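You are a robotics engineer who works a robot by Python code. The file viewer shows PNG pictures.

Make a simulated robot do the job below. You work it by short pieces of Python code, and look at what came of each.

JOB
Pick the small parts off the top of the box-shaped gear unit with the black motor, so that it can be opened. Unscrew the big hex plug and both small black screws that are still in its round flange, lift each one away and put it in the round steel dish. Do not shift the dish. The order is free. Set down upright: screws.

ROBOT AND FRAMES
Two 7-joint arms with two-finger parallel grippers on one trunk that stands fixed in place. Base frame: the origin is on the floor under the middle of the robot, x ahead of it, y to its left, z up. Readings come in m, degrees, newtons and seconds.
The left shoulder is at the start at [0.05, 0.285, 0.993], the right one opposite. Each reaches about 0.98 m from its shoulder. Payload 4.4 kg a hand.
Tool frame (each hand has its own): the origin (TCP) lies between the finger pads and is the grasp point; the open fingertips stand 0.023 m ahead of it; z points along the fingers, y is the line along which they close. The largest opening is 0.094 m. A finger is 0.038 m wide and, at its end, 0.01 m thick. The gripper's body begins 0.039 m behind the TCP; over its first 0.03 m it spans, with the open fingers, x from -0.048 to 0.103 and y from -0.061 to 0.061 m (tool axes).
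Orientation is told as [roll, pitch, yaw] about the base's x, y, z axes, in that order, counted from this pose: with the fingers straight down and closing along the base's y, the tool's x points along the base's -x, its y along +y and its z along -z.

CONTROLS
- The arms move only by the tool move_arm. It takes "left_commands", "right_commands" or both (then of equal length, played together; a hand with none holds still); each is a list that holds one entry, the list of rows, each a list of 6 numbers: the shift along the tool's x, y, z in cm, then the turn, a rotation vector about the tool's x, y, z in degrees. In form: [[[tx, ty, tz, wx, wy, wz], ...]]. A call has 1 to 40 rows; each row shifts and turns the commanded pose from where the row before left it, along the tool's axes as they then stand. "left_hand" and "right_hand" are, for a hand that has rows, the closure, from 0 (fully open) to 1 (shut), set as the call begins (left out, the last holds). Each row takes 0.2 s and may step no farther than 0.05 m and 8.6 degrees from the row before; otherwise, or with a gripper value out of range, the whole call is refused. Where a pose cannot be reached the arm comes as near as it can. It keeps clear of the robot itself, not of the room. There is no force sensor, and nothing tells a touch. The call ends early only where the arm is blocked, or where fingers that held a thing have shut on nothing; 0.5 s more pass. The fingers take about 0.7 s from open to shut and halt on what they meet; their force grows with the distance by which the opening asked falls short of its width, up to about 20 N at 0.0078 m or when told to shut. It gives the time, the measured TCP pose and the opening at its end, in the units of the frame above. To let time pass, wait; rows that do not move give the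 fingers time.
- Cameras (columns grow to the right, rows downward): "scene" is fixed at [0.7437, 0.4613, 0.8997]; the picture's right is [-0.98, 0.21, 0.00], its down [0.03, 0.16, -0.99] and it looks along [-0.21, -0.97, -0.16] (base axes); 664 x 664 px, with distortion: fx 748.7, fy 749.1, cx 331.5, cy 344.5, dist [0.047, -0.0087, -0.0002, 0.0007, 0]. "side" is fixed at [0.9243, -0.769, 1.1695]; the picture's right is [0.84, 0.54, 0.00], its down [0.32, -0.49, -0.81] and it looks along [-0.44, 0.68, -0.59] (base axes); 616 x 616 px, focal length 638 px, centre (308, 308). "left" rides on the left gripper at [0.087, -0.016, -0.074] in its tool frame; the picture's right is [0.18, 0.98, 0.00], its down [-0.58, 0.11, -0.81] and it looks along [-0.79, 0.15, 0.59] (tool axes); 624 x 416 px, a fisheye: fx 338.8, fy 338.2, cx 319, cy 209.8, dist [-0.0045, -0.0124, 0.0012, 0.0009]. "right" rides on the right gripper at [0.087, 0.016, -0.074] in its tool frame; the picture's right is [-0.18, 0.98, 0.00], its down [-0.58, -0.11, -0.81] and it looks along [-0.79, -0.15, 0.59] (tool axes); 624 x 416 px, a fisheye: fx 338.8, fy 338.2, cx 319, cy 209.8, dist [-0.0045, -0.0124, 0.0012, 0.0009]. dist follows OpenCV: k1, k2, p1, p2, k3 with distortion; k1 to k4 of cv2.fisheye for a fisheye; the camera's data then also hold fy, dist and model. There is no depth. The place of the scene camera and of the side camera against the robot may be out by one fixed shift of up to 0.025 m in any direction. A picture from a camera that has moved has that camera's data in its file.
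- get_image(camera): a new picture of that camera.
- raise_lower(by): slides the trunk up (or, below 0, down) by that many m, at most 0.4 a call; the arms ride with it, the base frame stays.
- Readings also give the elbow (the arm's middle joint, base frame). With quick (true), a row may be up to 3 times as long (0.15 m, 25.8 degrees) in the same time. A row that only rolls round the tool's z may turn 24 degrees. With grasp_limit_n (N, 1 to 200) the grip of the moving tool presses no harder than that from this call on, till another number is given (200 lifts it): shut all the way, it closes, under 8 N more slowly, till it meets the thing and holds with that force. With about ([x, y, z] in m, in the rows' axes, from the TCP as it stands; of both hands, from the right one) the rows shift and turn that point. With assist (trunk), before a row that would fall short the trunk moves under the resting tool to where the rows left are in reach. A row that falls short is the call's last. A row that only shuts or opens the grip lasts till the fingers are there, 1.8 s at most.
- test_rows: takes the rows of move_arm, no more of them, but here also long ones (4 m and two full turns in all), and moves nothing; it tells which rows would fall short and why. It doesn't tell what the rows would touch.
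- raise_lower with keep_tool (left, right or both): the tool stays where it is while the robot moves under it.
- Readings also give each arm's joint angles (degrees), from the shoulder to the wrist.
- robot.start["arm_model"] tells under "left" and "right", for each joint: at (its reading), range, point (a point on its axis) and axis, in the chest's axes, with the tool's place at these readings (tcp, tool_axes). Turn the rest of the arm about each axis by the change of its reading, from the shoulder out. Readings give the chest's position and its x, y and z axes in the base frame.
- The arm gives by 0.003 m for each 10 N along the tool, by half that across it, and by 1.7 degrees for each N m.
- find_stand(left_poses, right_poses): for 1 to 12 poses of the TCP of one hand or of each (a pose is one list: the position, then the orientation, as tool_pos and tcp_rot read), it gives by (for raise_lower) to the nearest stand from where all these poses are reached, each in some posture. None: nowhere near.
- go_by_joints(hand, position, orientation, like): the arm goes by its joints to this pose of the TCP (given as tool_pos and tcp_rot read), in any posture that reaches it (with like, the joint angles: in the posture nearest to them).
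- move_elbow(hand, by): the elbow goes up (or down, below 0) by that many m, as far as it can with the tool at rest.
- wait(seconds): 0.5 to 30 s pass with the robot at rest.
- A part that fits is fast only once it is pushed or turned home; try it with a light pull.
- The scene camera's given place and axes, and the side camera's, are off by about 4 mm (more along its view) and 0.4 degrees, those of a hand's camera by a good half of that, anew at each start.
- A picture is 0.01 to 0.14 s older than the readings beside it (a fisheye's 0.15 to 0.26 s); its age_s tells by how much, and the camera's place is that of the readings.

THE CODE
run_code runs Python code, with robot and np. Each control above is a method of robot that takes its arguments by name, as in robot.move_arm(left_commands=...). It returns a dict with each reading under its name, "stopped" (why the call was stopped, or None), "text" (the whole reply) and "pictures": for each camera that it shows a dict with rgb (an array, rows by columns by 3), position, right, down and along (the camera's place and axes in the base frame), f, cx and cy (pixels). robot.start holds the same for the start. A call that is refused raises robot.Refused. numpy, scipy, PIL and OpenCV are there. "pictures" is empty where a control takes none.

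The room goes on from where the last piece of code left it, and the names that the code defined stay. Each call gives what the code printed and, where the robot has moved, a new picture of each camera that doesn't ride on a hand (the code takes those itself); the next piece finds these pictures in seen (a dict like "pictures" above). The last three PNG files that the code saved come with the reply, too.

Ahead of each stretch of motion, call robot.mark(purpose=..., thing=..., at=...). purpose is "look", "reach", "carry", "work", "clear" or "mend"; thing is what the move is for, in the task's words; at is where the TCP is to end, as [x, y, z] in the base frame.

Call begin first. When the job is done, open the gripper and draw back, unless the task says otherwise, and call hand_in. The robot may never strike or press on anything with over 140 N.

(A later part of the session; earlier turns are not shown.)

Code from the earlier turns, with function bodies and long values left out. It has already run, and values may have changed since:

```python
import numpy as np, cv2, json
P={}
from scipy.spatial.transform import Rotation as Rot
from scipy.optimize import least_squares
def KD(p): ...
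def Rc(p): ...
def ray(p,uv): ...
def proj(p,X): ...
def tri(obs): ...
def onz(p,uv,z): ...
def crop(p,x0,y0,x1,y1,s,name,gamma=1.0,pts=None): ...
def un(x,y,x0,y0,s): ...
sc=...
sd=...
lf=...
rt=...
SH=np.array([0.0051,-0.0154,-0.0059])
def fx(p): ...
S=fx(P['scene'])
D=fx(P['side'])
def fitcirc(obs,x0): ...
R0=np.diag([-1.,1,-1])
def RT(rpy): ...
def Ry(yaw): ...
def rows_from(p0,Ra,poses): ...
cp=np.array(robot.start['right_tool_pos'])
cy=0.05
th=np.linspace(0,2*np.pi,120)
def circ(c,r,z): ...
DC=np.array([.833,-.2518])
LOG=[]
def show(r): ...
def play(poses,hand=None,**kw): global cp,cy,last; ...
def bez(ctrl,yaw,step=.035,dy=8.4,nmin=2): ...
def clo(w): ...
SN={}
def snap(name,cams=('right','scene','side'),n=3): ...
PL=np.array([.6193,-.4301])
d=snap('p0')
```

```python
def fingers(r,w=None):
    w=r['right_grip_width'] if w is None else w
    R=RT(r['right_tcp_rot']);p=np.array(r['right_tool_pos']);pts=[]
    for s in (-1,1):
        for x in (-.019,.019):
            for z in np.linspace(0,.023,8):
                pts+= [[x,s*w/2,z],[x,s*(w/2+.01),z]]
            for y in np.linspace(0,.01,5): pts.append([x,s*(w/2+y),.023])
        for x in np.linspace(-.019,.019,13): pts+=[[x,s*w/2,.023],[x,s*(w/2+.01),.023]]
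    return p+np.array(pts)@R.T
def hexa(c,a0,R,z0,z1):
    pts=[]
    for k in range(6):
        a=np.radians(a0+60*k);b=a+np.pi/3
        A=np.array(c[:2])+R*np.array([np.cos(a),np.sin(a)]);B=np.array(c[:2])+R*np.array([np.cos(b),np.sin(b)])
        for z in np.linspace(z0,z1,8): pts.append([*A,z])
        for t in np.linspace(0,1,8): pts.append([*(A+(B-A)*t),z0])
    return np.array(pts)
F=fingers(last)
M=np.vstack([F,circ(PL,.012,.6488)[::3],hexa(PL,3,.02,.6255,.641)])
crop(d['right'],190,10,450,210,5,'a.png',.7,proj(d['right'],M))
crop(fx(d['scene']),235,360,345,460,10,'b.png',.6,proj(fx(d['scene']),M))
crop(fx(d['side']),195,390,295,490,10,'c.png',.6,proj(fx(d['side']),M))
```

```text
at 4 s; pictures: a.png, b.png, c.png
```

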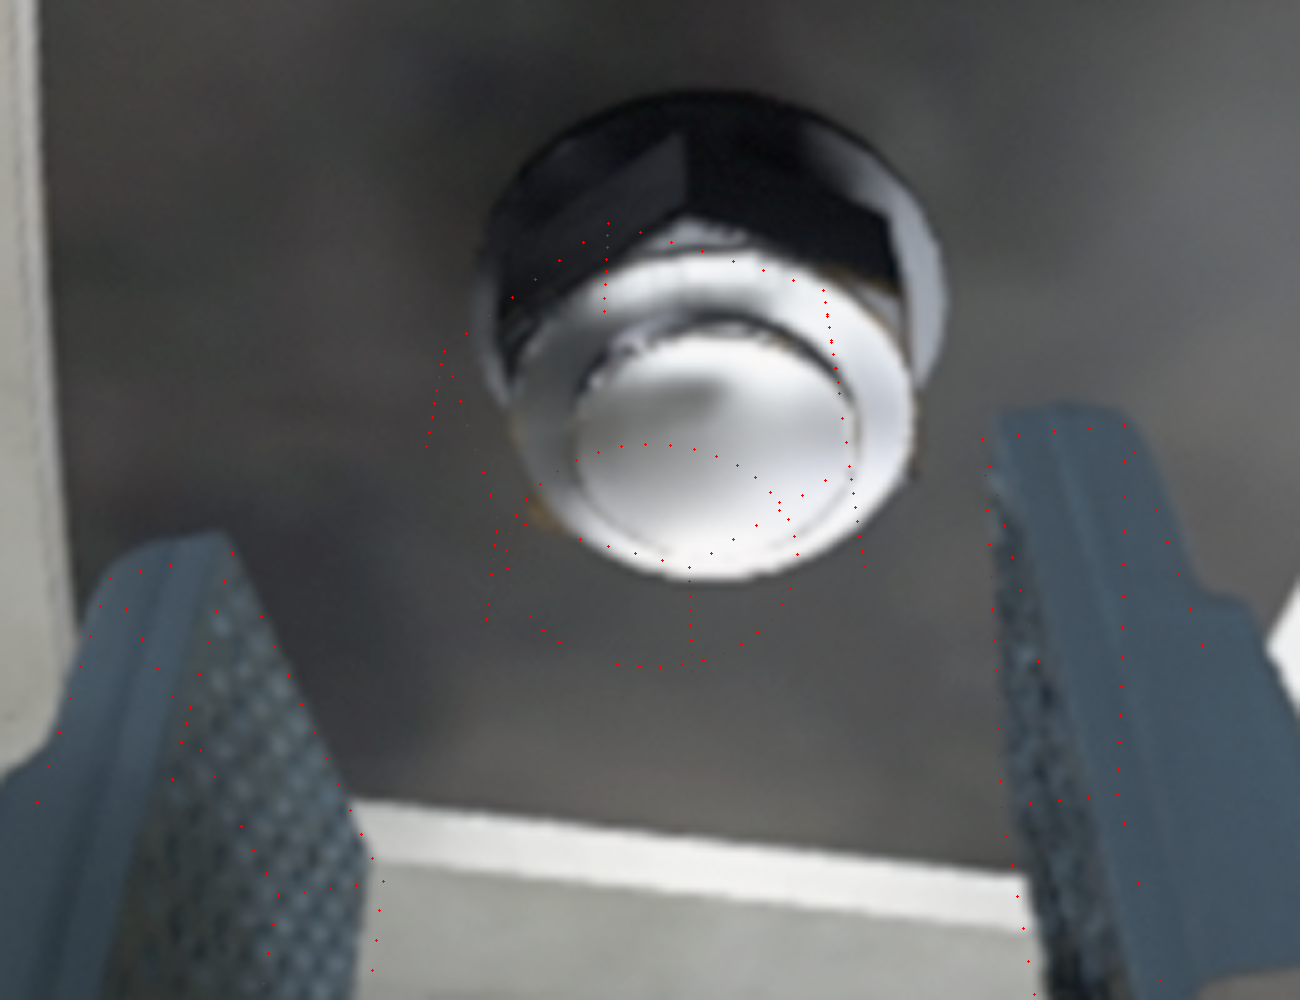

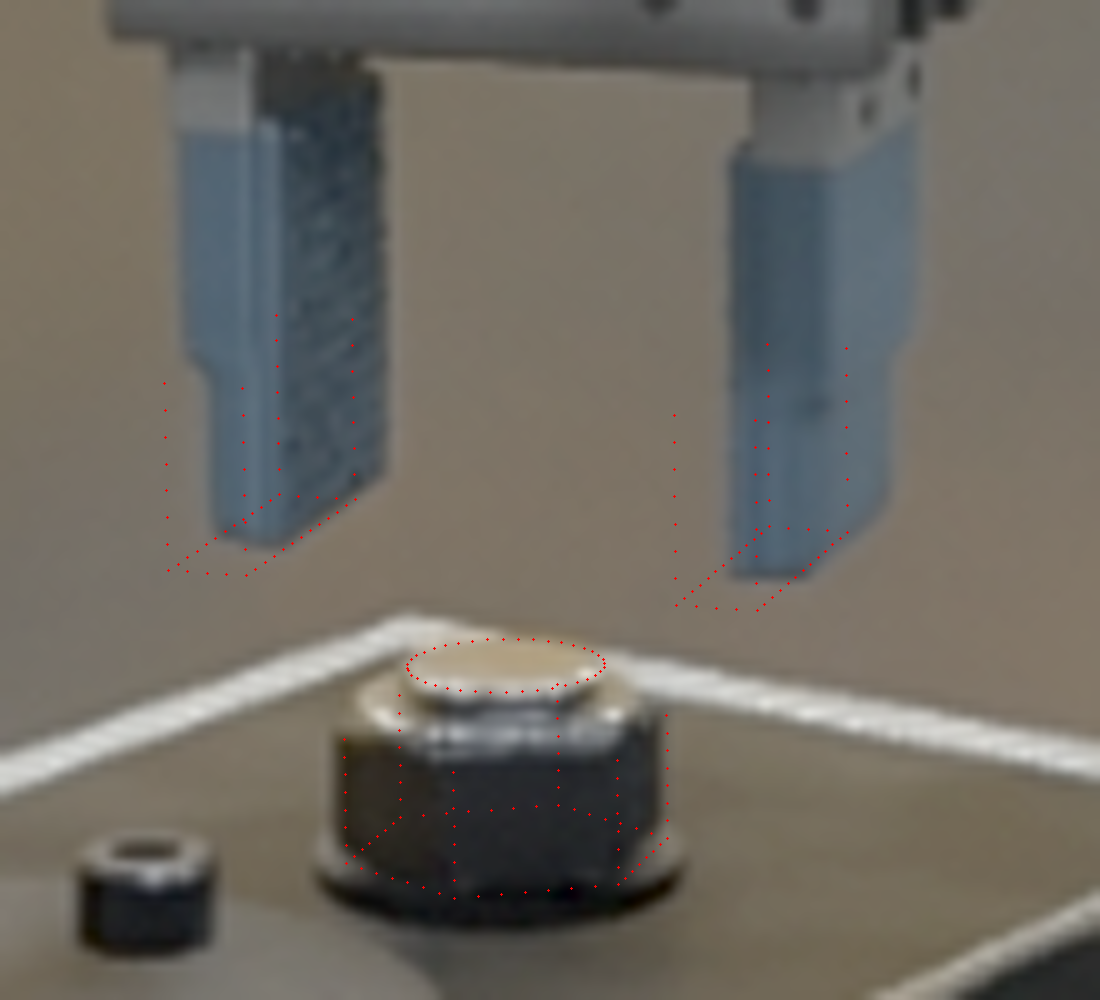

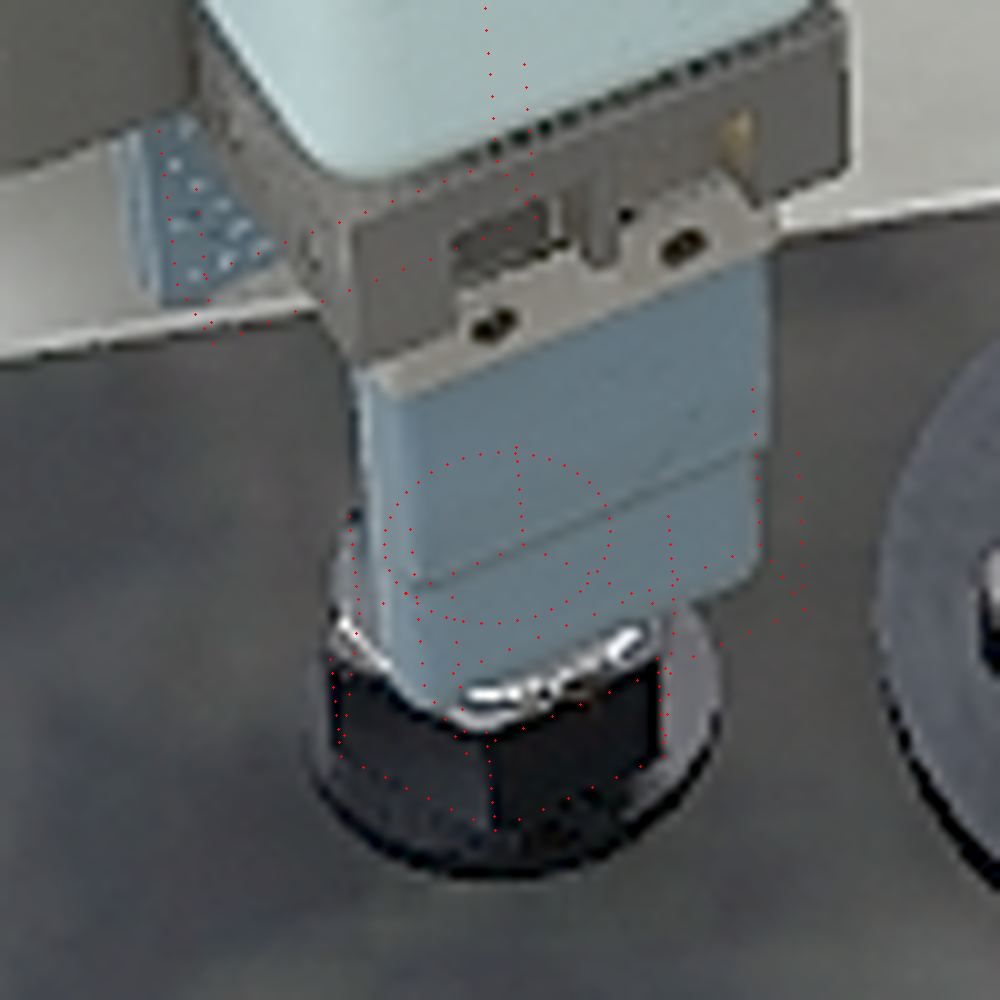

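```python
from scipy.ndimage import map_coordinates, gaussian_filter
def edge(p,uv,n,rng=1.5):
    n=np.array(n,float);n/=np.linalg.norm(n);t=np.array([-n[1],n[0]]);im=p['rgb'].astype(float)
    s=np.arange(-rng-1,rng+1.01,.1)
    pr=np.array([np.mean([map_coordinates(im[...,c],[uv[1]+s*n[1]+k*t[1],uv[0]+s*n[0]+k*t[0]],order=1) for k in (-1,-.5,0,.5,1)],axis=0) for c in range(3)])
    g=np.linalg.norm(pr[:,20:]-pr[:,:-20],axis=0);ss=s[10:-10];w=np.clip(g-.8*g.max(),0,None)
    return np.array(uv)+n*(w@ss)/w.sum()
def seg(p,a,b,x0,y0,s,n=4):
    a=np.array(un(*a,x0,y0,s));b=np.array(un(*b,x0,y0,s));t=b-a
    return [edge(p,a+t*k,[-t[1],t[0]]) for k in np.linspace(0,1,n)]
d=SN['p0']
E=[] # (snap,cam,side,uv)
def addE(sn,cam,side,a,b,cr,n=4):
    for uv in seg(SN[sn][cam],a,b,*cr,n): E.append((sn,cam,side,uv))
cr=(190,10,5)
addE('p0','right',-1,(245,570),(350,800),cr,6)
addE('p0','right',-1,(160,541),(205,534),cr,2)
addE('p0','right',-1,(85,620),(62,700),cr,3)
addE('p0','right',-1,(368,890),(360,980),cr,3)
addE('p0','right',1,(1025,406),(1095,403),cr,3)
addE('p0','right',1,(1148,450),(1188,560),cr,3)
addE('p0','right',1,(992,520),(1005,760),cr,4)
addE('p0','right',1,(1030,890),(1048,985),cr,3)
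print(Ry(-117)[:,1])
cr=(235,360,10)
addE('p0','scene',1,(211,400),(213,510),cr);addE('p0','scene',1,(386,350),(386,450),cr);addE('p0','scene',1,(300,533),(370,483),cr,3);addE('p0','scene',1,(235,544),(265,547),cr,2)
addE('p0','scene',-1,(731,420),(731,550),cr);addE('p0','scene',-1,(892,390),(890,480),cr);addE('p0','scene',-1,(820,563),(875,520),cr,3);addE('p0','scene',-1,(750,580),(790,580),cr,2)
cr=(195,390,10)
addE('p0','side',1,(763,480),(762,550),cr,3);addE('p0','side',1,(700,603),(735,590),cr,2);addE('p0','side',-1,(128,215),(146,280),cr,3)
for cam,cr,nm in [('right',(190,10,450,210,5),'a.png'),('scene',(235,360,345,460,10),'b.png'),('side',(195,390,295,490,10),'c.png')]:
    crop(d[cam],*cr,nm,.7,[e[3] for e in E if e[1]==cam])
```

```text
[ 0.89100652 -0.4539905   0.        ]
at 4 s; pictures: a.png, b.png, c.png
```

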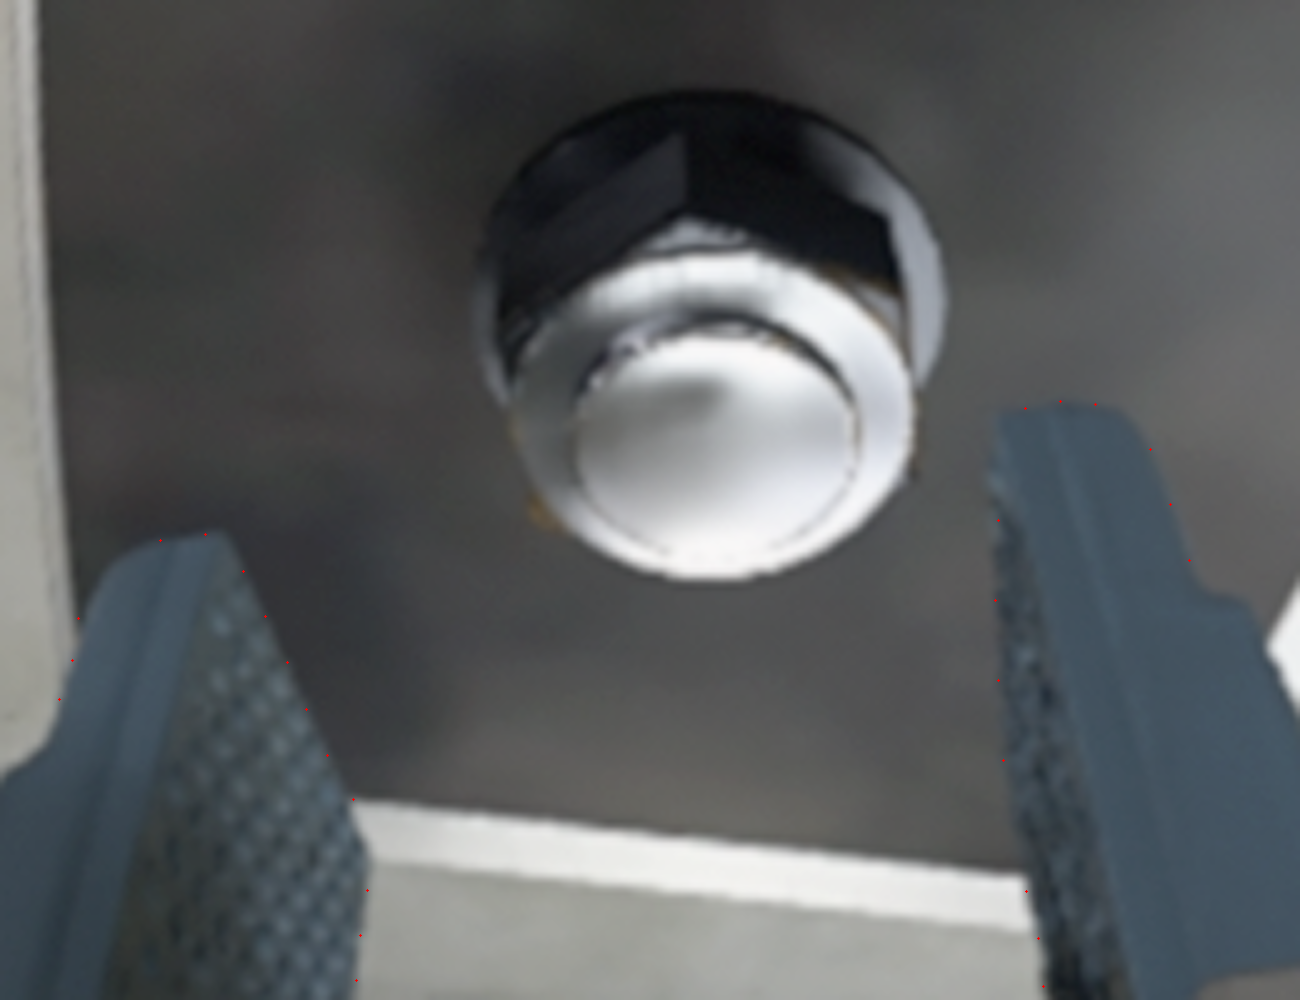

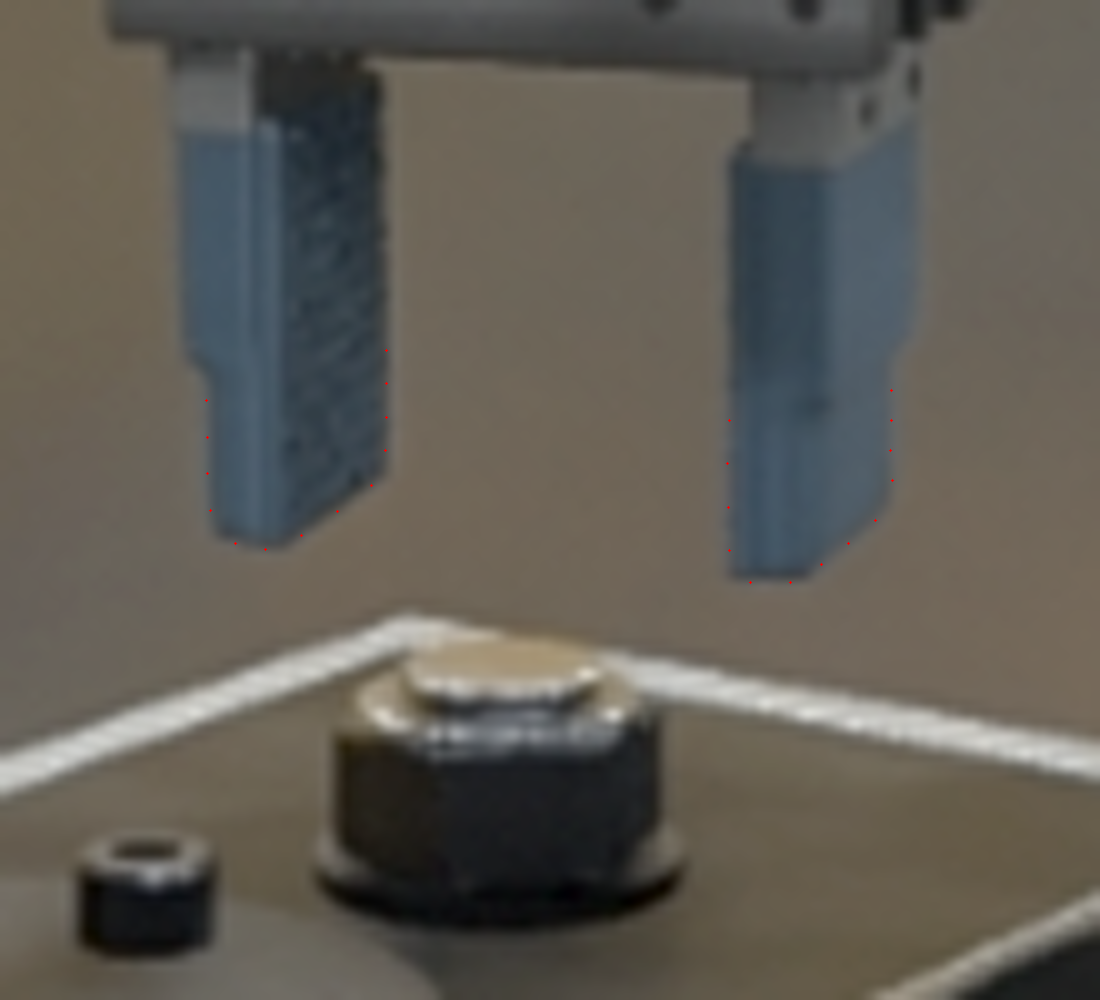

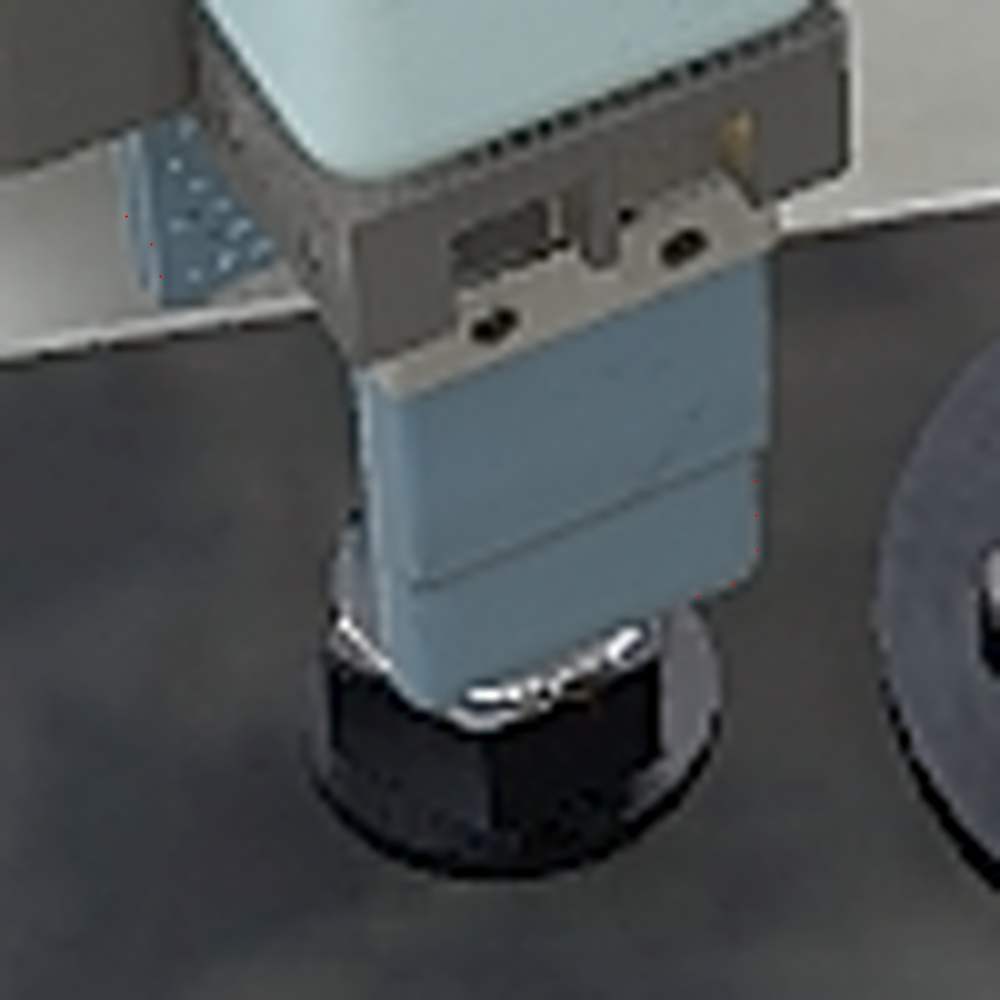

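```python
E=[e for e in E if not(e[1]=='side' and e[2]==-1)]
for u in [(122,200),(146,285)]: E.append(('p0','side',-1,un(*u,195,390,10)))
for u in [(372,560),(378,630)]: E.append(('p0','side',1,un(*u,195,390,10)))
SN['st']={**P,'r':robot.start}
# point obs: (snap,cam,name,uv,sigma)
O=[]
for k in sc:
    O+=[('st','scene',k,sc[k],.3),('st','side',k,sd[k],.3),('st','left',k,lf[k],.5),('st','right',k,rt[k],.5)]
# circle obs: (snap,cam,name,radiusname,uv)
C=[('p0','right','plug','rp',un(*u,190,10,5)) for u in [(575,440),(590,490),(640,538),(790,538),(840,495),(857,440),(835,380),(780,342),(720,333),(660,345),(590,395)]]
C+=[('st','side','plug','rp',un(*u,215,420,14)) for u in [(252,350),(578,335)]]
PT={k:tri([(S,sc[k]),(D,sd[k])])[0] for k in sc}; RAD={'rp':.012}
def nray(p,uv):
    return Rc(p).T@ray(p,uv)[1]
def bundle(verbose=True):
    global SOL
    sns=sorted({o[0] for o in O+C+E})
    spec=[('sh',np.zeros(3),np.full(3,.015))]
    for c in ('scene','side'): spec.append((c,np.zeros(6),np.r_[.003,.003,.005,np.radians([.3]*3)]))
    for c in ('left','right'): spec.append((c,np.zeros(6),np.r_[.002,.002,.003,np.radians([.2]*3)]))
    for s in sns: spec.append(('T'+s,np.zeros(7),np.r_[[.0003]*3,np.radians([.08]*3),.0002]))
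    spec.append(('fg',np.array([.0015,.019,.01,.023,0]),np.array([.0007,.0003,.0004,.0003,.0003])))
    for k in PT: spec.append((k,PT[k],np.full(3,1.)))
    for k in RAD: spec.append((k,np.array([RAD[k]]),np.array([.002])))
    x0=np.concatenate([s[1] for s in spec]);sg=np.concatenate([s[2] for s in spec]);sc_=np.minimum(sg,.005)
    def unp(z):
        x=x0+z*sc_;o={};i=0
        for n,v,_ in spec: o[n]=x[i:i+len(v)];i+=len(v)
        return o
    nO=[nray(SN[o[0]][o[1]],o[3]) for o in O];nC=[nray(SN[o[0]][o[1]],o[4]) for o in C];nE=[nray(SN[o[0]][o[1]],o[3]) for o in E]
    def f(z,split=False):
        v=unp(z);cache={}
        def cam(s,c):
            if (s,c) not in cache: cache[s,c]=campose(SN[s],c,v,v['T'+s])
            return cache[s,c]
        TP={s:toolpose(SN[s]['r'],v['T'+s]) for s in sns}
        a=[];b=[];e=[]
        for (s,c,k,uv,sig),n in zip(O,nO):
            o,R=cam(s,c);q=R.T@(v[k]-o);q/=np.linalg.norm(q);a+=list((q-n)*SN[s][c]['f']/sig)
        for (s,c,k,rn,uv),n in zip(C,nC):
            o,R=cam(s,c);dd=R@n;t=(v[k][2]-o[2])/dd[2];X=o+t*dd;b.append((np.linalg.norm((X-v[k])[:2])-v[rn][0])/t*SN[s][c]['f']/.8)
        rho,hx,tk,tz,io=v['fg']
        for (s,c,sd_,uv),n in zip(E,nE):
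            o,R=cam(s,c);p,Q=TP[s];w=SN[s]['r']['right_grip_width']+v['T'+s][6]
            ot=Q.T@(o-p);dt=Q.T@R@n;cen=np.array([0,sd_*(w/2+io+tk/2),tz-.03]);h=np.array([hx,tk/2,.03])-rho
            t0=(cen-ot)@dt;t=t0+np.linspace(-.04,.045,500);q=np.abs(ot+t[:,None]*dt-cen)-h
            sdf=np.linalg.norm(np.maximum(q,0),axis=1)+np.minimum(q.max(1),0)-rho
            e.append(sdf.min()/t0*SN[s][c]['f']/(1.0 if c=='right' else .5))
        pr=z*sc_/sg
        return (a,b,e,pr) if split else np.r_[a,b,e,pr]
    z0=np.zeros(len(x0));z0[:3]=(SH+[.005,0,-.003])/sc_[:3]
    r=least_squares(f,z0,diff_step=None,loss='soft_l1',f_scale=2,max_nfev=40)
    SOL=unp(r.x);sd2=np.sqrt(np.diag(np.linalg.inv(r.jac.T@r.jac)))*sc_;i=0
    for n,v,_ in spec:
        if n[0]!='T': print(n,SOL[n].round(4),'+-',(1000*sd2[i:i+len(v)]).round(2))
        i+=len(v)
    print([ (round(np.sqrt(np.mean(np.square(x))),2),round(np.abs(x).max(),1)) for x in f(r.x,True)])
def toolpose(r,T=np.zeros(7)):
    return np.array(r['right_tool_pos'])+T[:3],Rot.from_rotvec(T[3:6]).as_matrix()@RT(r['right_tcp_rot'])
def campose(d,c,v,T=np.zeros(7)):
    if c=='right':
        p,Q=toolpose(d['r'],T);o=p+Q@CT;R=Q@CR
    else:
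        o=np.array(d[c]['position'],float);R=Rc(d[c])
        if c!='left': o=o+v['sh']
    return o+R@v[c][:3],R@Rot.from_rotvec(v[c][3:]).as_matrix()
def cal(d,c):
    o,R=campose(d,c,SOL);q=dict(d[c]);q.update(position=o,right=R[:,0],down=R[:,1],along=R[:,2]);return q
cts=[];crs=[]
for s in ('st','p0'):
    p,Q=toolpose(SN[s]['r']);cts.append(Q.T@(SN[s]['right']['position']-p));crs.append(Q.T@Rc(SN[s]['right']));print(cts[-1],Rot.from_matrix(crs[-1]).as_rotvec(degrees=True))
CT=np.mean(cts,0);CR=Rot.from_matrix(crs).mean().as_matrix()
bundle()
```

```text
[ 0.08657124  0.01655112 -0.0739    ] [-38.87115017 -46.8088676   92.35615095]
[ 0.08782406  0.01644337 -0.07301124] [-38.85751174 -46.70975749  92.22160805]
sh [ 0.0069 -0.0144 -0.0101] +- [3.46 3.91 3.66]
scene [-0.0018 -0.0004 -0.0022  0.0012 -0.0018  0.0012] +- [2.88 2.73 4.38 3.62 3.38 3.78]
side [-0.0019  0.0006  0.0018 -0.0008  0.006  -0.0059] +- [2.89 2.75 4.21 4.25 4.12 4.82]
left [ 0.0004  0.0006  0.0044 -0.002   0.0018 -0.    ] +- [1.74 1.46 2.41 3.07 3.05 2.91]
right [-0.      0.0021 -0.0008 -0.0032  0.0008 -0.0012] +- [0.29 0.48 0.81 2.02 2.01 2.45]
fg [0.0018 0.0189 0.0106 0.023  0.0004] +- [0.51 0.21 0.25 0.3  0.21]
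plug [ 0.6266 -0.4294  0.6454] +- [0.38 0.42 0.64]
s1 [ 0.6724 -0.3938  0.6362] +- [0.5  0.6  0.64]
s2 [ 0.731  -0.3355  0.6366] +- [0.73 0.78 0.74]
h1 [ 0.7314 -0.3941  0.6256] +- [0.68 0.7  0.72]
h2 [ 0.6726 -0.3355  0.6252] +- [0.56 0.7  0.69]
rp [0.0117] +- [0.14]
[(np.float64(0.96), np.float64(5.0)), (np.float64(0.94), np.float64(1.8)), (np.float64(0.68), np.float64(1.6)), (np.float64(0.51), np.float64(1.5))]
at 4 s; pictures: none, as the robot has not moved
```

```python
def resid():
    for s,c,k,uv,sig in O:
        e=proj(cal(SN[s],c),SOL[k])[0]-uv
        if np.abs(e).max()>1.5*sig: print(s,c,k,e.round(2))
resid();print(SOL['Tp0'],SOL['Tst'])
PL=SOL['plug'][:2];zt=SOL['plug'][2]
M=np.vstack([F,circ(PL,.0117,zt)[::3],circ(PL,.0225,zt-.023)[::3],hexa(PL,3,.02,zt-.023,zt-.008)])
for cam,cr,nm in [('right',(190,10,450,210,5),'a.png'),('scene',(235,360,345,460,10),'b.png')]:
    crop(d[cam],*cr,nm,.6,proj(cal(d,cam),M))
crop(P['side'],215,420,275,490,14,'c.png',.55,proj(cal(SN['st'],'side'),M[len(F):]))
```

```text
st scene plug [-1.51  0.53]
st side plug [1.07 0.79]
st left plug [ 0.8  -0.02]
[-2.68942413e-05 -6.06720900e-05  4.82862730e-05 -3.80217348e-04
  6.54972296e-04  8.02440349e-04  7.53609350e-05] [-1.06552526e-05  5.11640309e-05 -3.48647443e-05  2.08968649e-04
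  3.02470744e-04  1.00625137e-04 -1.36033127e-22]
at 4 s; pictures: a.png, b.png, c.png
```

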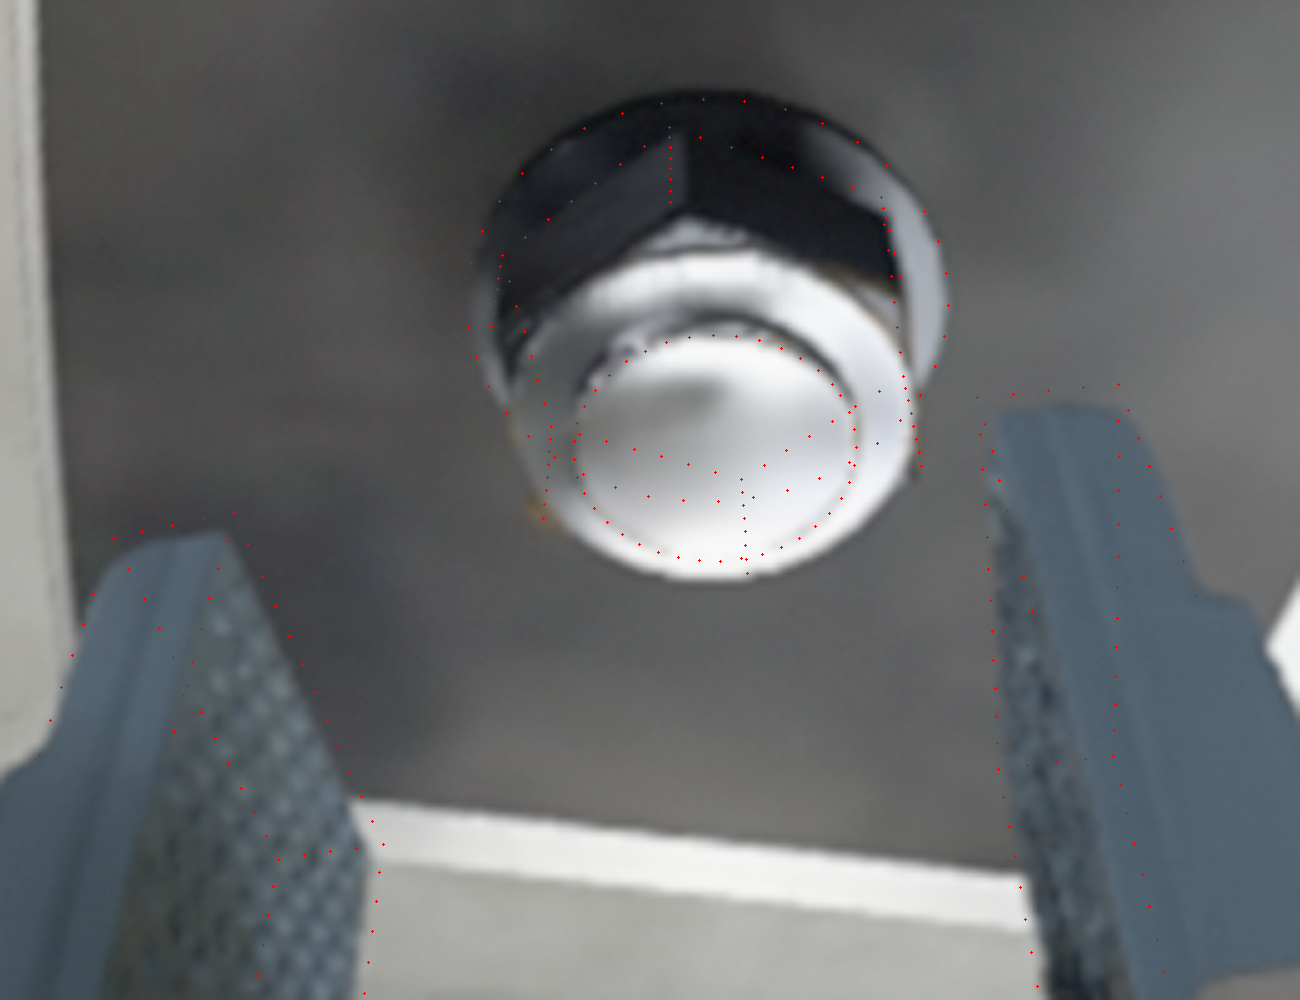

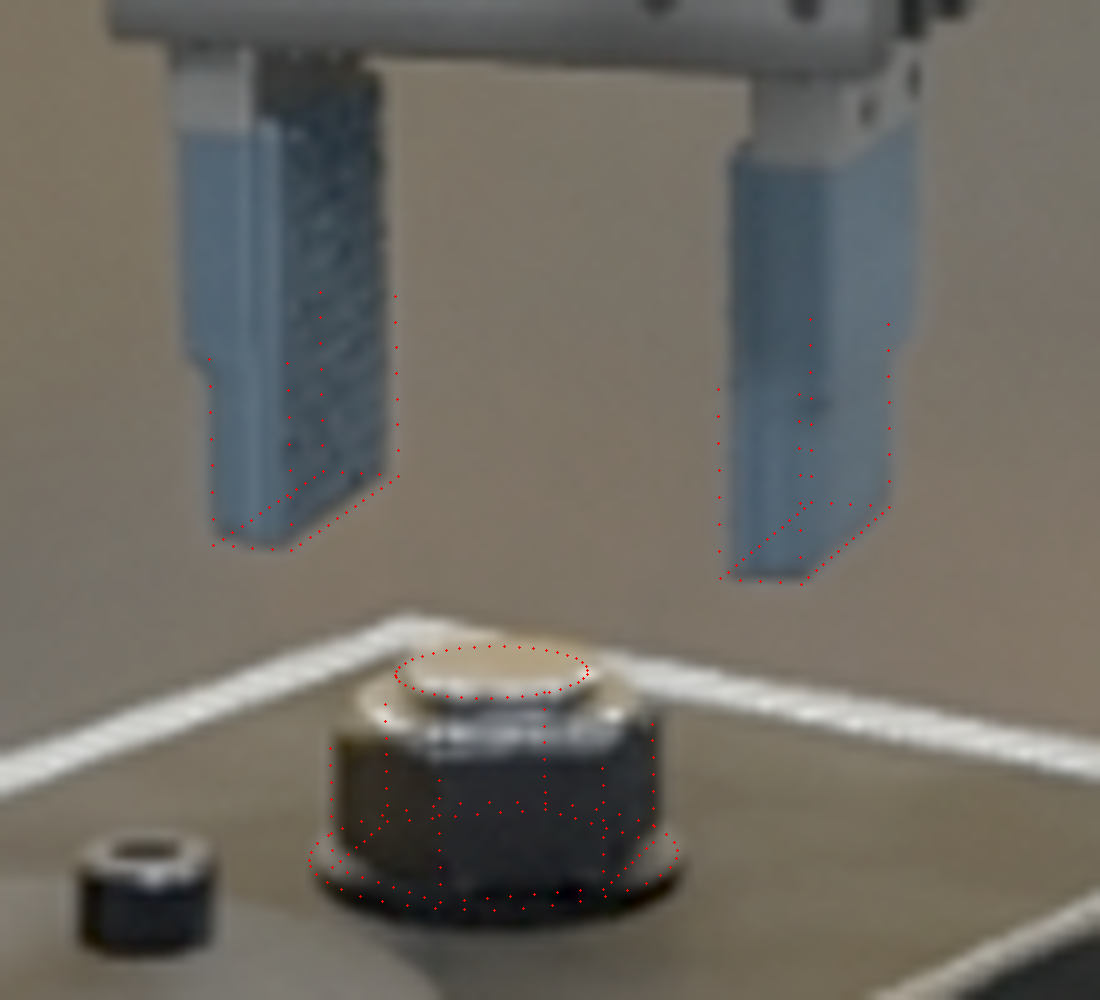

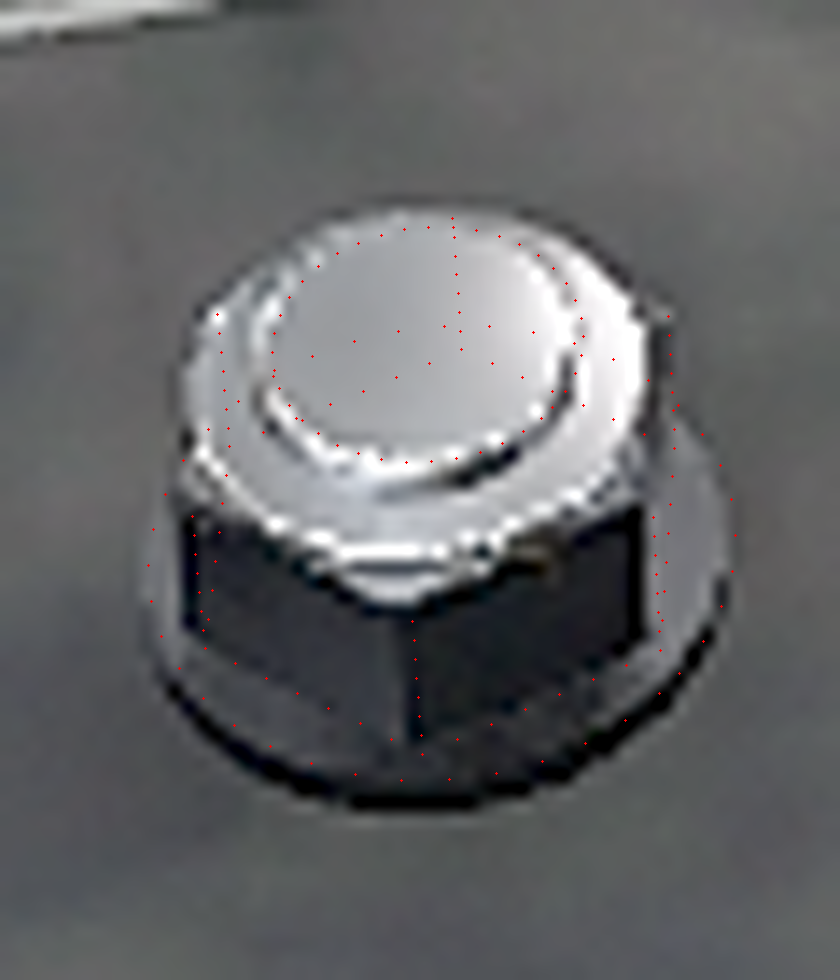

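```python
PL=np.array([.6263,-.4294])
robot.mark(purpose='reach',thing='big hex plug',at=[PL[0],PL[1],.650])
play(bez([[PL[0],PL[1],.675],[PL[0],PL[1],.650]],-117,step=.012))
d=snap('p1')
play([(cp,cy)],hand=1.0)
d2=snap('p2')
M=np.vstack([fingers(d['r']),circ(PL,.0117,.646)[::3]])
crop(d['right'],190,50,450,250,4,'a.png',.7,proj(cal(d,'right'),M))
crop(d2['right'],190,50,450,250,4,'b.png',.7)
crop(d2['scene'],235,380,345,470,10,'c.png',.6)
```

```text
t 5.2 pos [0.6273, -0.4298, 0.6495] rot [-0.2, -0.1, -117.1] w 0.054 | cmd [ 0.6263 -0.4294  0.65  ] -117.0 err mm [ 1.  -0.4 -0.5] j [46.9, 50.4, -51.3, 87.3, 64.1, -91.6, 144.5] chest 0.9933 stop None
t 6.3 pos [0.6275, -0.4299, 0.6498] rot [-0.1, -0.1, -117.1] w 0.035 | cmd [ 0.6263 -0.4294  0.65  ] -117.0 err mm [ 1.2 -0.5 -0.2] j [46.9, 50.4, -51.3, 87.3, 64.1, -91.6, 144.5] chest 0.9933 stop None
at 6 s; pictures: scene, side, a.png, b.png, c.png
```

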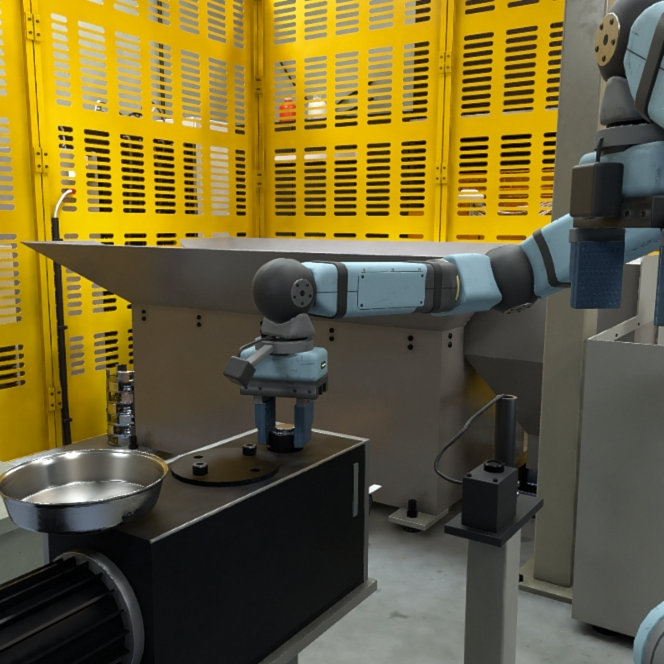

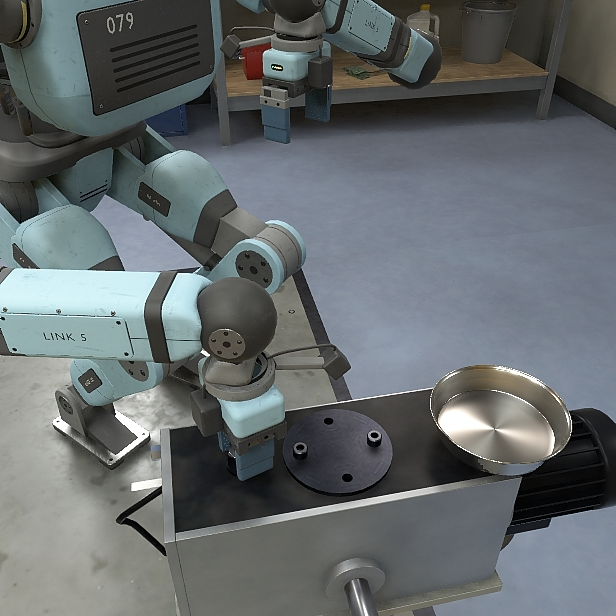

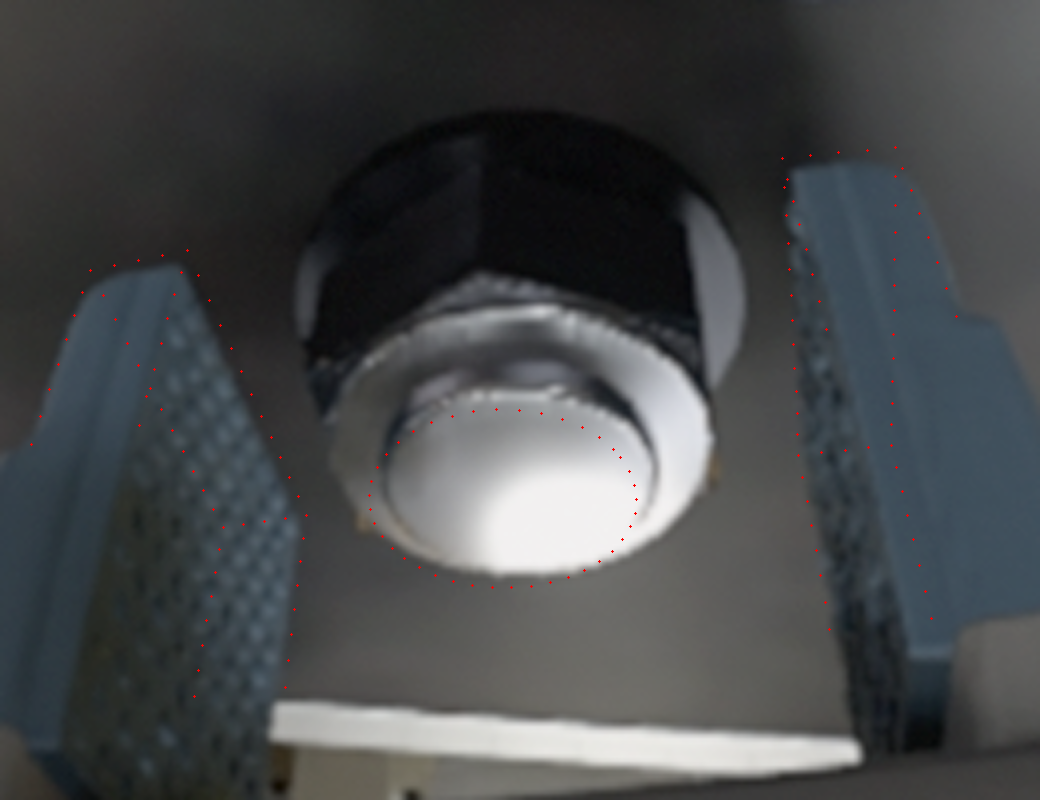

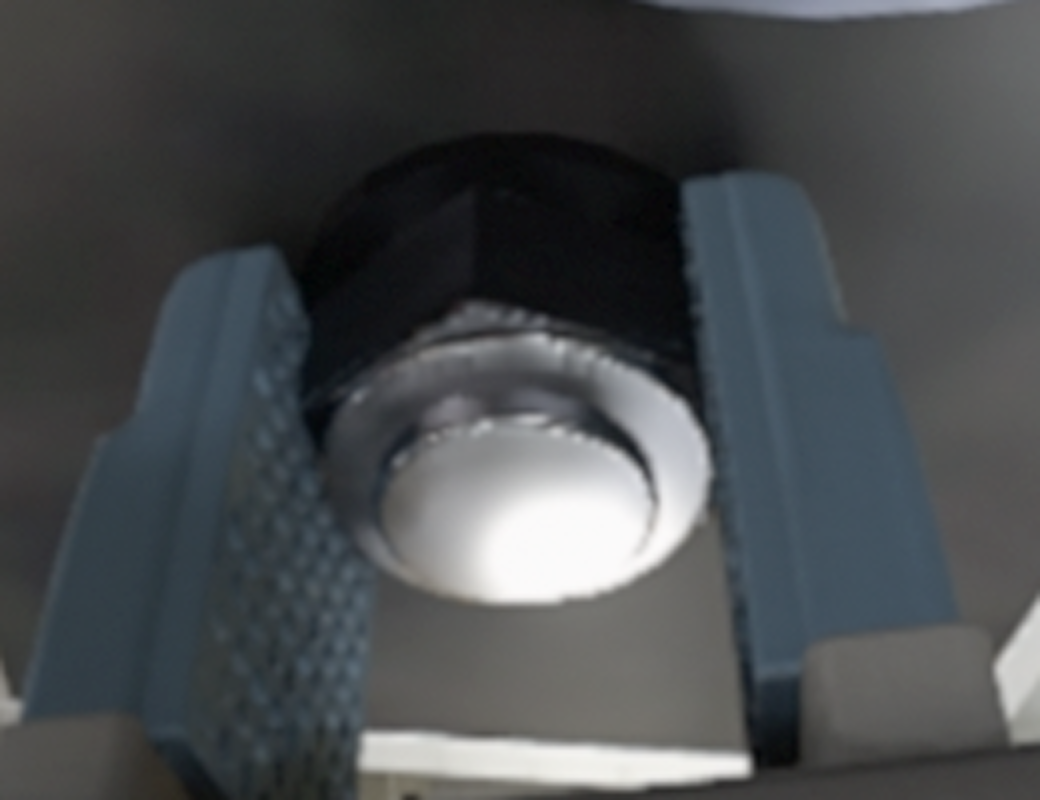

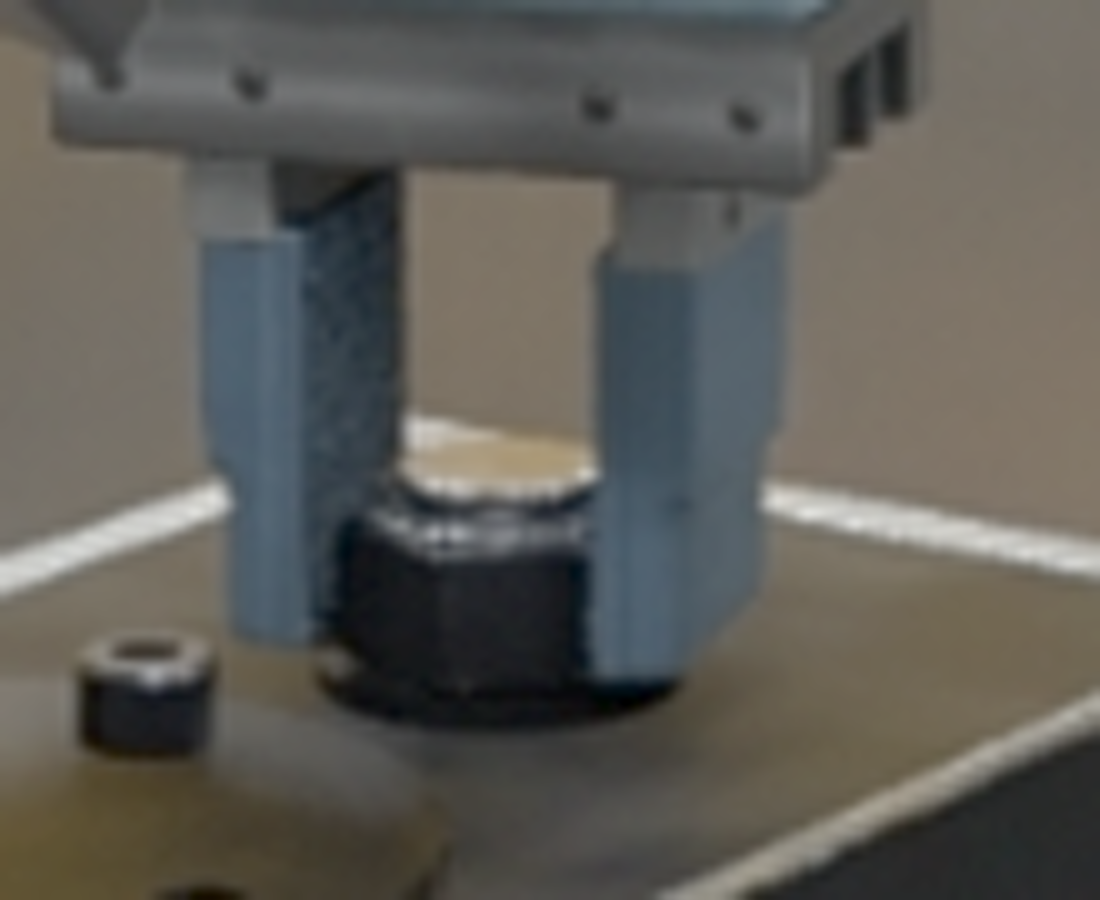

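```python
print([ (s,[SN[s][c]['age_s'] for c in ('right','scene','side')]) for s in ('p0','p1','p2')])
print(robot.get_image(camera='right')['text'])
d=SN['p2']
E=[e for e in E if e[1]=='right']
cr=(235,380,10)
addE('p2','scene',1,(229,520),(231,610),cr);addE('p2','scene',1,(403,260),(405,390),cr);addE('p2','scene',1,(255,646),(290,648),cr,2)
addE('p2','scene',-1,(595,300),(595,400),cr);addE('p2','scene',-1,(763,535),(762,590),cr,3);addE('p2','scene',-1,(700,658),(745,622),cr,3);addE('p2','scene',-1,(612,680),(650,681),cr,2)
C=[('p2','right','plug','rp',un(*u,190,50,4)) for u in [(382,510),(400,462),(450,430),(520,417),(590,432),(635,465),(652,505),(635,550),(400,555)]]
C+=[('st','side','plug','rp',un(*u,215,420,14)) for u in [(254,350),(576,335)]]
O=[o for o in O if not(o[2]=='plug' and o[1] in('scene','side'))]+[('st','scene','plug',un(501,665,235,360,10),.3),('st','side','plug',un(414,340,215,420,14),.4)]
crop(d['side'],195,400,295,500,10,'c.png',.6,proj(cal(d,'side'),fingers(d['r'])))
bundle();resid()
```

```text
[('p0', [0.235, 0.123, 0.11]), ('p1', [0.25, 0.072, 0.125]), ('p2', [0.254, 0.109, 0.096])]
taken
sh [ 0.0109 -0.0151 -0.0095] +- [3.39 3.98 3.78]
scene [-0.0005  0.0001  0.0012  0.0009 -0.0014 -0.0036] +- [2.72 2.73 4.32 3.66 3.36 4.21]
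side [ 0.      0.0002  0.0003 -0.0002  0.0005 -0.0014] +- [2.71 2.74 4.15 4.34 4.05 4.31]
left [ 0.0007  0.001   0.0033 -0.0018  0.0021 -0.0006] +- [1.75 1.49 2.29 3.05 3.03 2.93]
right [ 0.0002  0.0015 -0.0005 -0.0042 -0.001  -0.0007] +- [0.32 0.47 0.82 2.12 2.21 2.43]
fg [0.0015 0.0189 0.0105 0.023  0.0004] +- [0.51 0.23 0.25 0.3  0.19]
plug [ 0.6267 -0.4312  0.6457] +- [0.42 0.54 0.62]
s1 [ 0.6736 -0.3948  0.6358] +- [0.51 0.76 0.65]
s2 [ 0.7322 -0.3363  0.6361] +- [0.71 0.86 0.76]
h1 [ 0.7325 -0.3951  0.625 ] +- [0.67 0.83 0.73]
h2 [ 0.6737 -0.3365  0.625 ] +- [0.56 0.8  0.69]
rp [0.012] +- [0.15]
[(np.float64(0.25), np.float64(0.7)), (np.float64(0.28), np.float64(0.4)), (np.float64(0.44), np.float64(1.3)), (np.float64(0.4), np.float64(1.3))]
at 6 s; pictures: c.png
```

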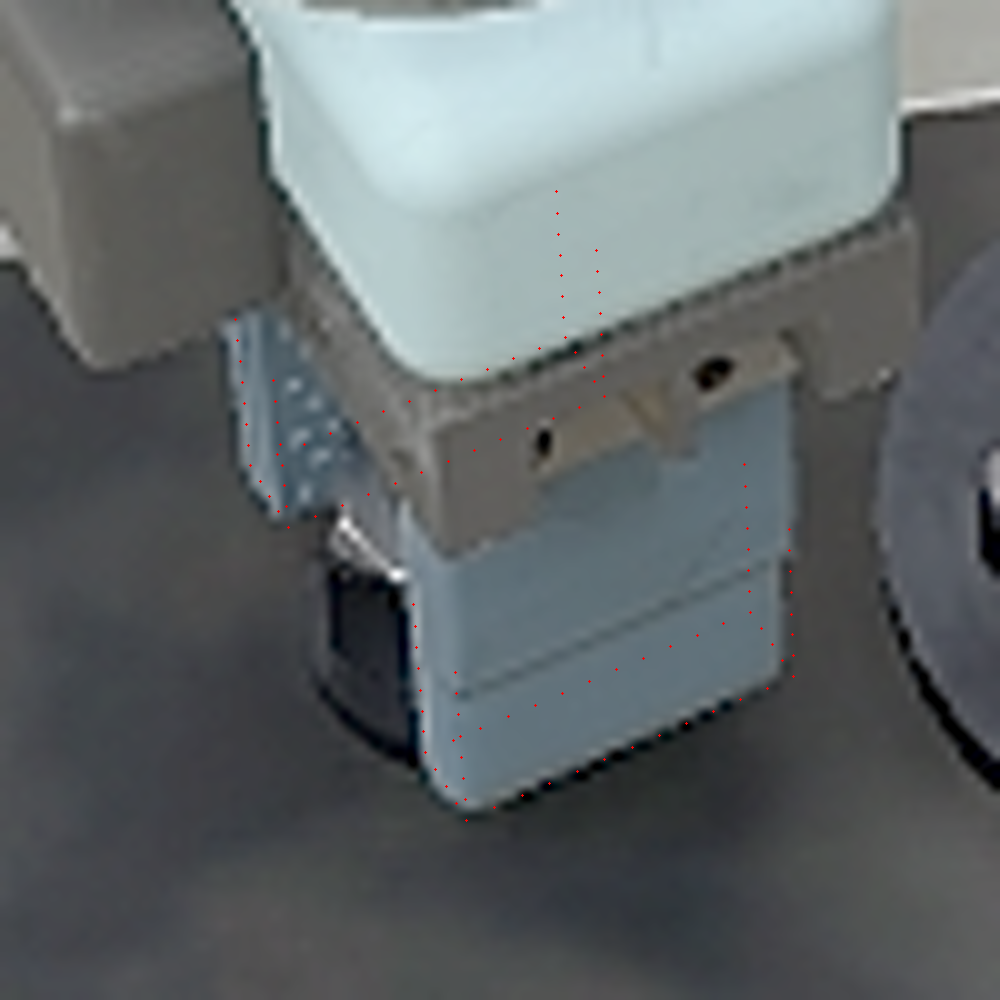

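```python
cr=(195,400,10)
addE('p2','side',1,(411,620),(418,740),cr);addE('p2','side',1,(782,590),(782,650),cr,3);addE('p2','side',1,(510,795),(750,690),cr,5);addE('p2','side',-1,(226,360),(238,450),cr,3)
bundle();resid();print(SOL['Tp2'])
p,Q=toolpose(last,SOL['Tp2']);print('plug in tool',Q.T@(SOL['plug']-p))
```

```text
sh [ 0.0108 -0.0137 -0.01  ] +- [3.31 3.91 3.72]
scene [-0.0007 -0.0004  0.0014  0.0013 -0.0013 -0.0023] +- [2.72 2.73 4.3  3.63 3.28 4.05]
side [-0.0001  0.0004  0.0017 -0.0003  0.0007 -0.0011] +- [2.7  2.75 4.15 4.31 3.8  4.07]
left [ 0.0008  0.0013  0.0038 -0.0019  0.0025 -0.001 ] +- [1.76 1.51 2.34 3.08 3.1  2.96]
right [-0.0001  0.0012 -0.0007 -0.0055  0.0008 -0.0005] +- [0.28 0.44 0.8  2.09 1.95 2.41]
fg [0.0014 0.0191 0.0105 0.023  0.0004] +- [0.49 0.19 0.24 0.3  0.19]
plug [ 0.6272 -0.4304  0.6462] +- [0.36 0.4  0.55]
s1 [ 0.6738 -0.3938  0.6362] +- [0.49 0.56 0.59]
s2 [ 0.7324 -0.3355  0.6365] +- [0.7  0.73 0.7 ]
h1 [ 0.7327 -0.3941  0.6255] +- [0.65 0.64 0.67]
h2 [ 0.674  -0.3357  0.6253] +- [0.53 0.65 0.64]
rp [0.0119] +- [0.13]
[(np.float64(0.31), np.float64(1.0)), (np.float64(0.34), np.float64(0.7)), (np.float64(0.42), np.float64(1.2)), (np.float64(0.43), np.float64(1.6))]
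[-1.09457736e-04 -2.76693639e-06 -4.50311580e-05 -8.77707894e-05
 -1.69875529e-04  1.53023968e-04  9.64651762e-05]
plug in tool [-5.86659285e-04  4.26809036e-05  3.55888573e-03]
at 6 s; pictures: none, as the robot has not moved
```

```python
def helix(dyaw,dp,step=22,hold=1):
    dp=np.array(dp,float)
    for n in range(2,40):
        w=np.ones(n);w[0]=w[-1]=.5;s=np.cumsum(w)/w.sum()
        if abs(dyaw)*np.diff(np.r_[0,s]).max()<=step: break
    ps=[(cp+dp*k,cy+dyaw*k) for k in s]
    return ps+[ps[-1]]*hold
robot.mark(purpose='work',thing='big hex plug',at=[.627,-.430,.651])
try:
    play(helix(120,[-.0002,-.0004,.0007],step=15))
except robot.Refused as e:
    print('refused',e)
else:
    d=snap('p3');crop(d['right'],190,50,450,250,4,'b.png',.7)
```

```text
t 8.5 pos [0.625, -0.4313, 0.6509] rot [-0.1, -0.1, 3.0] w 0.035 | cmd [ 0.6261 -0.4298  0.6507] 3.0 err mm [-1.1 -1.5  0.2] j [54.9, 53.7, -64.0, 87.6, 70.1, -85.8, 27.0] chest 0.9934 stop None
at 8 s; pictures: scene, side, b.png
```

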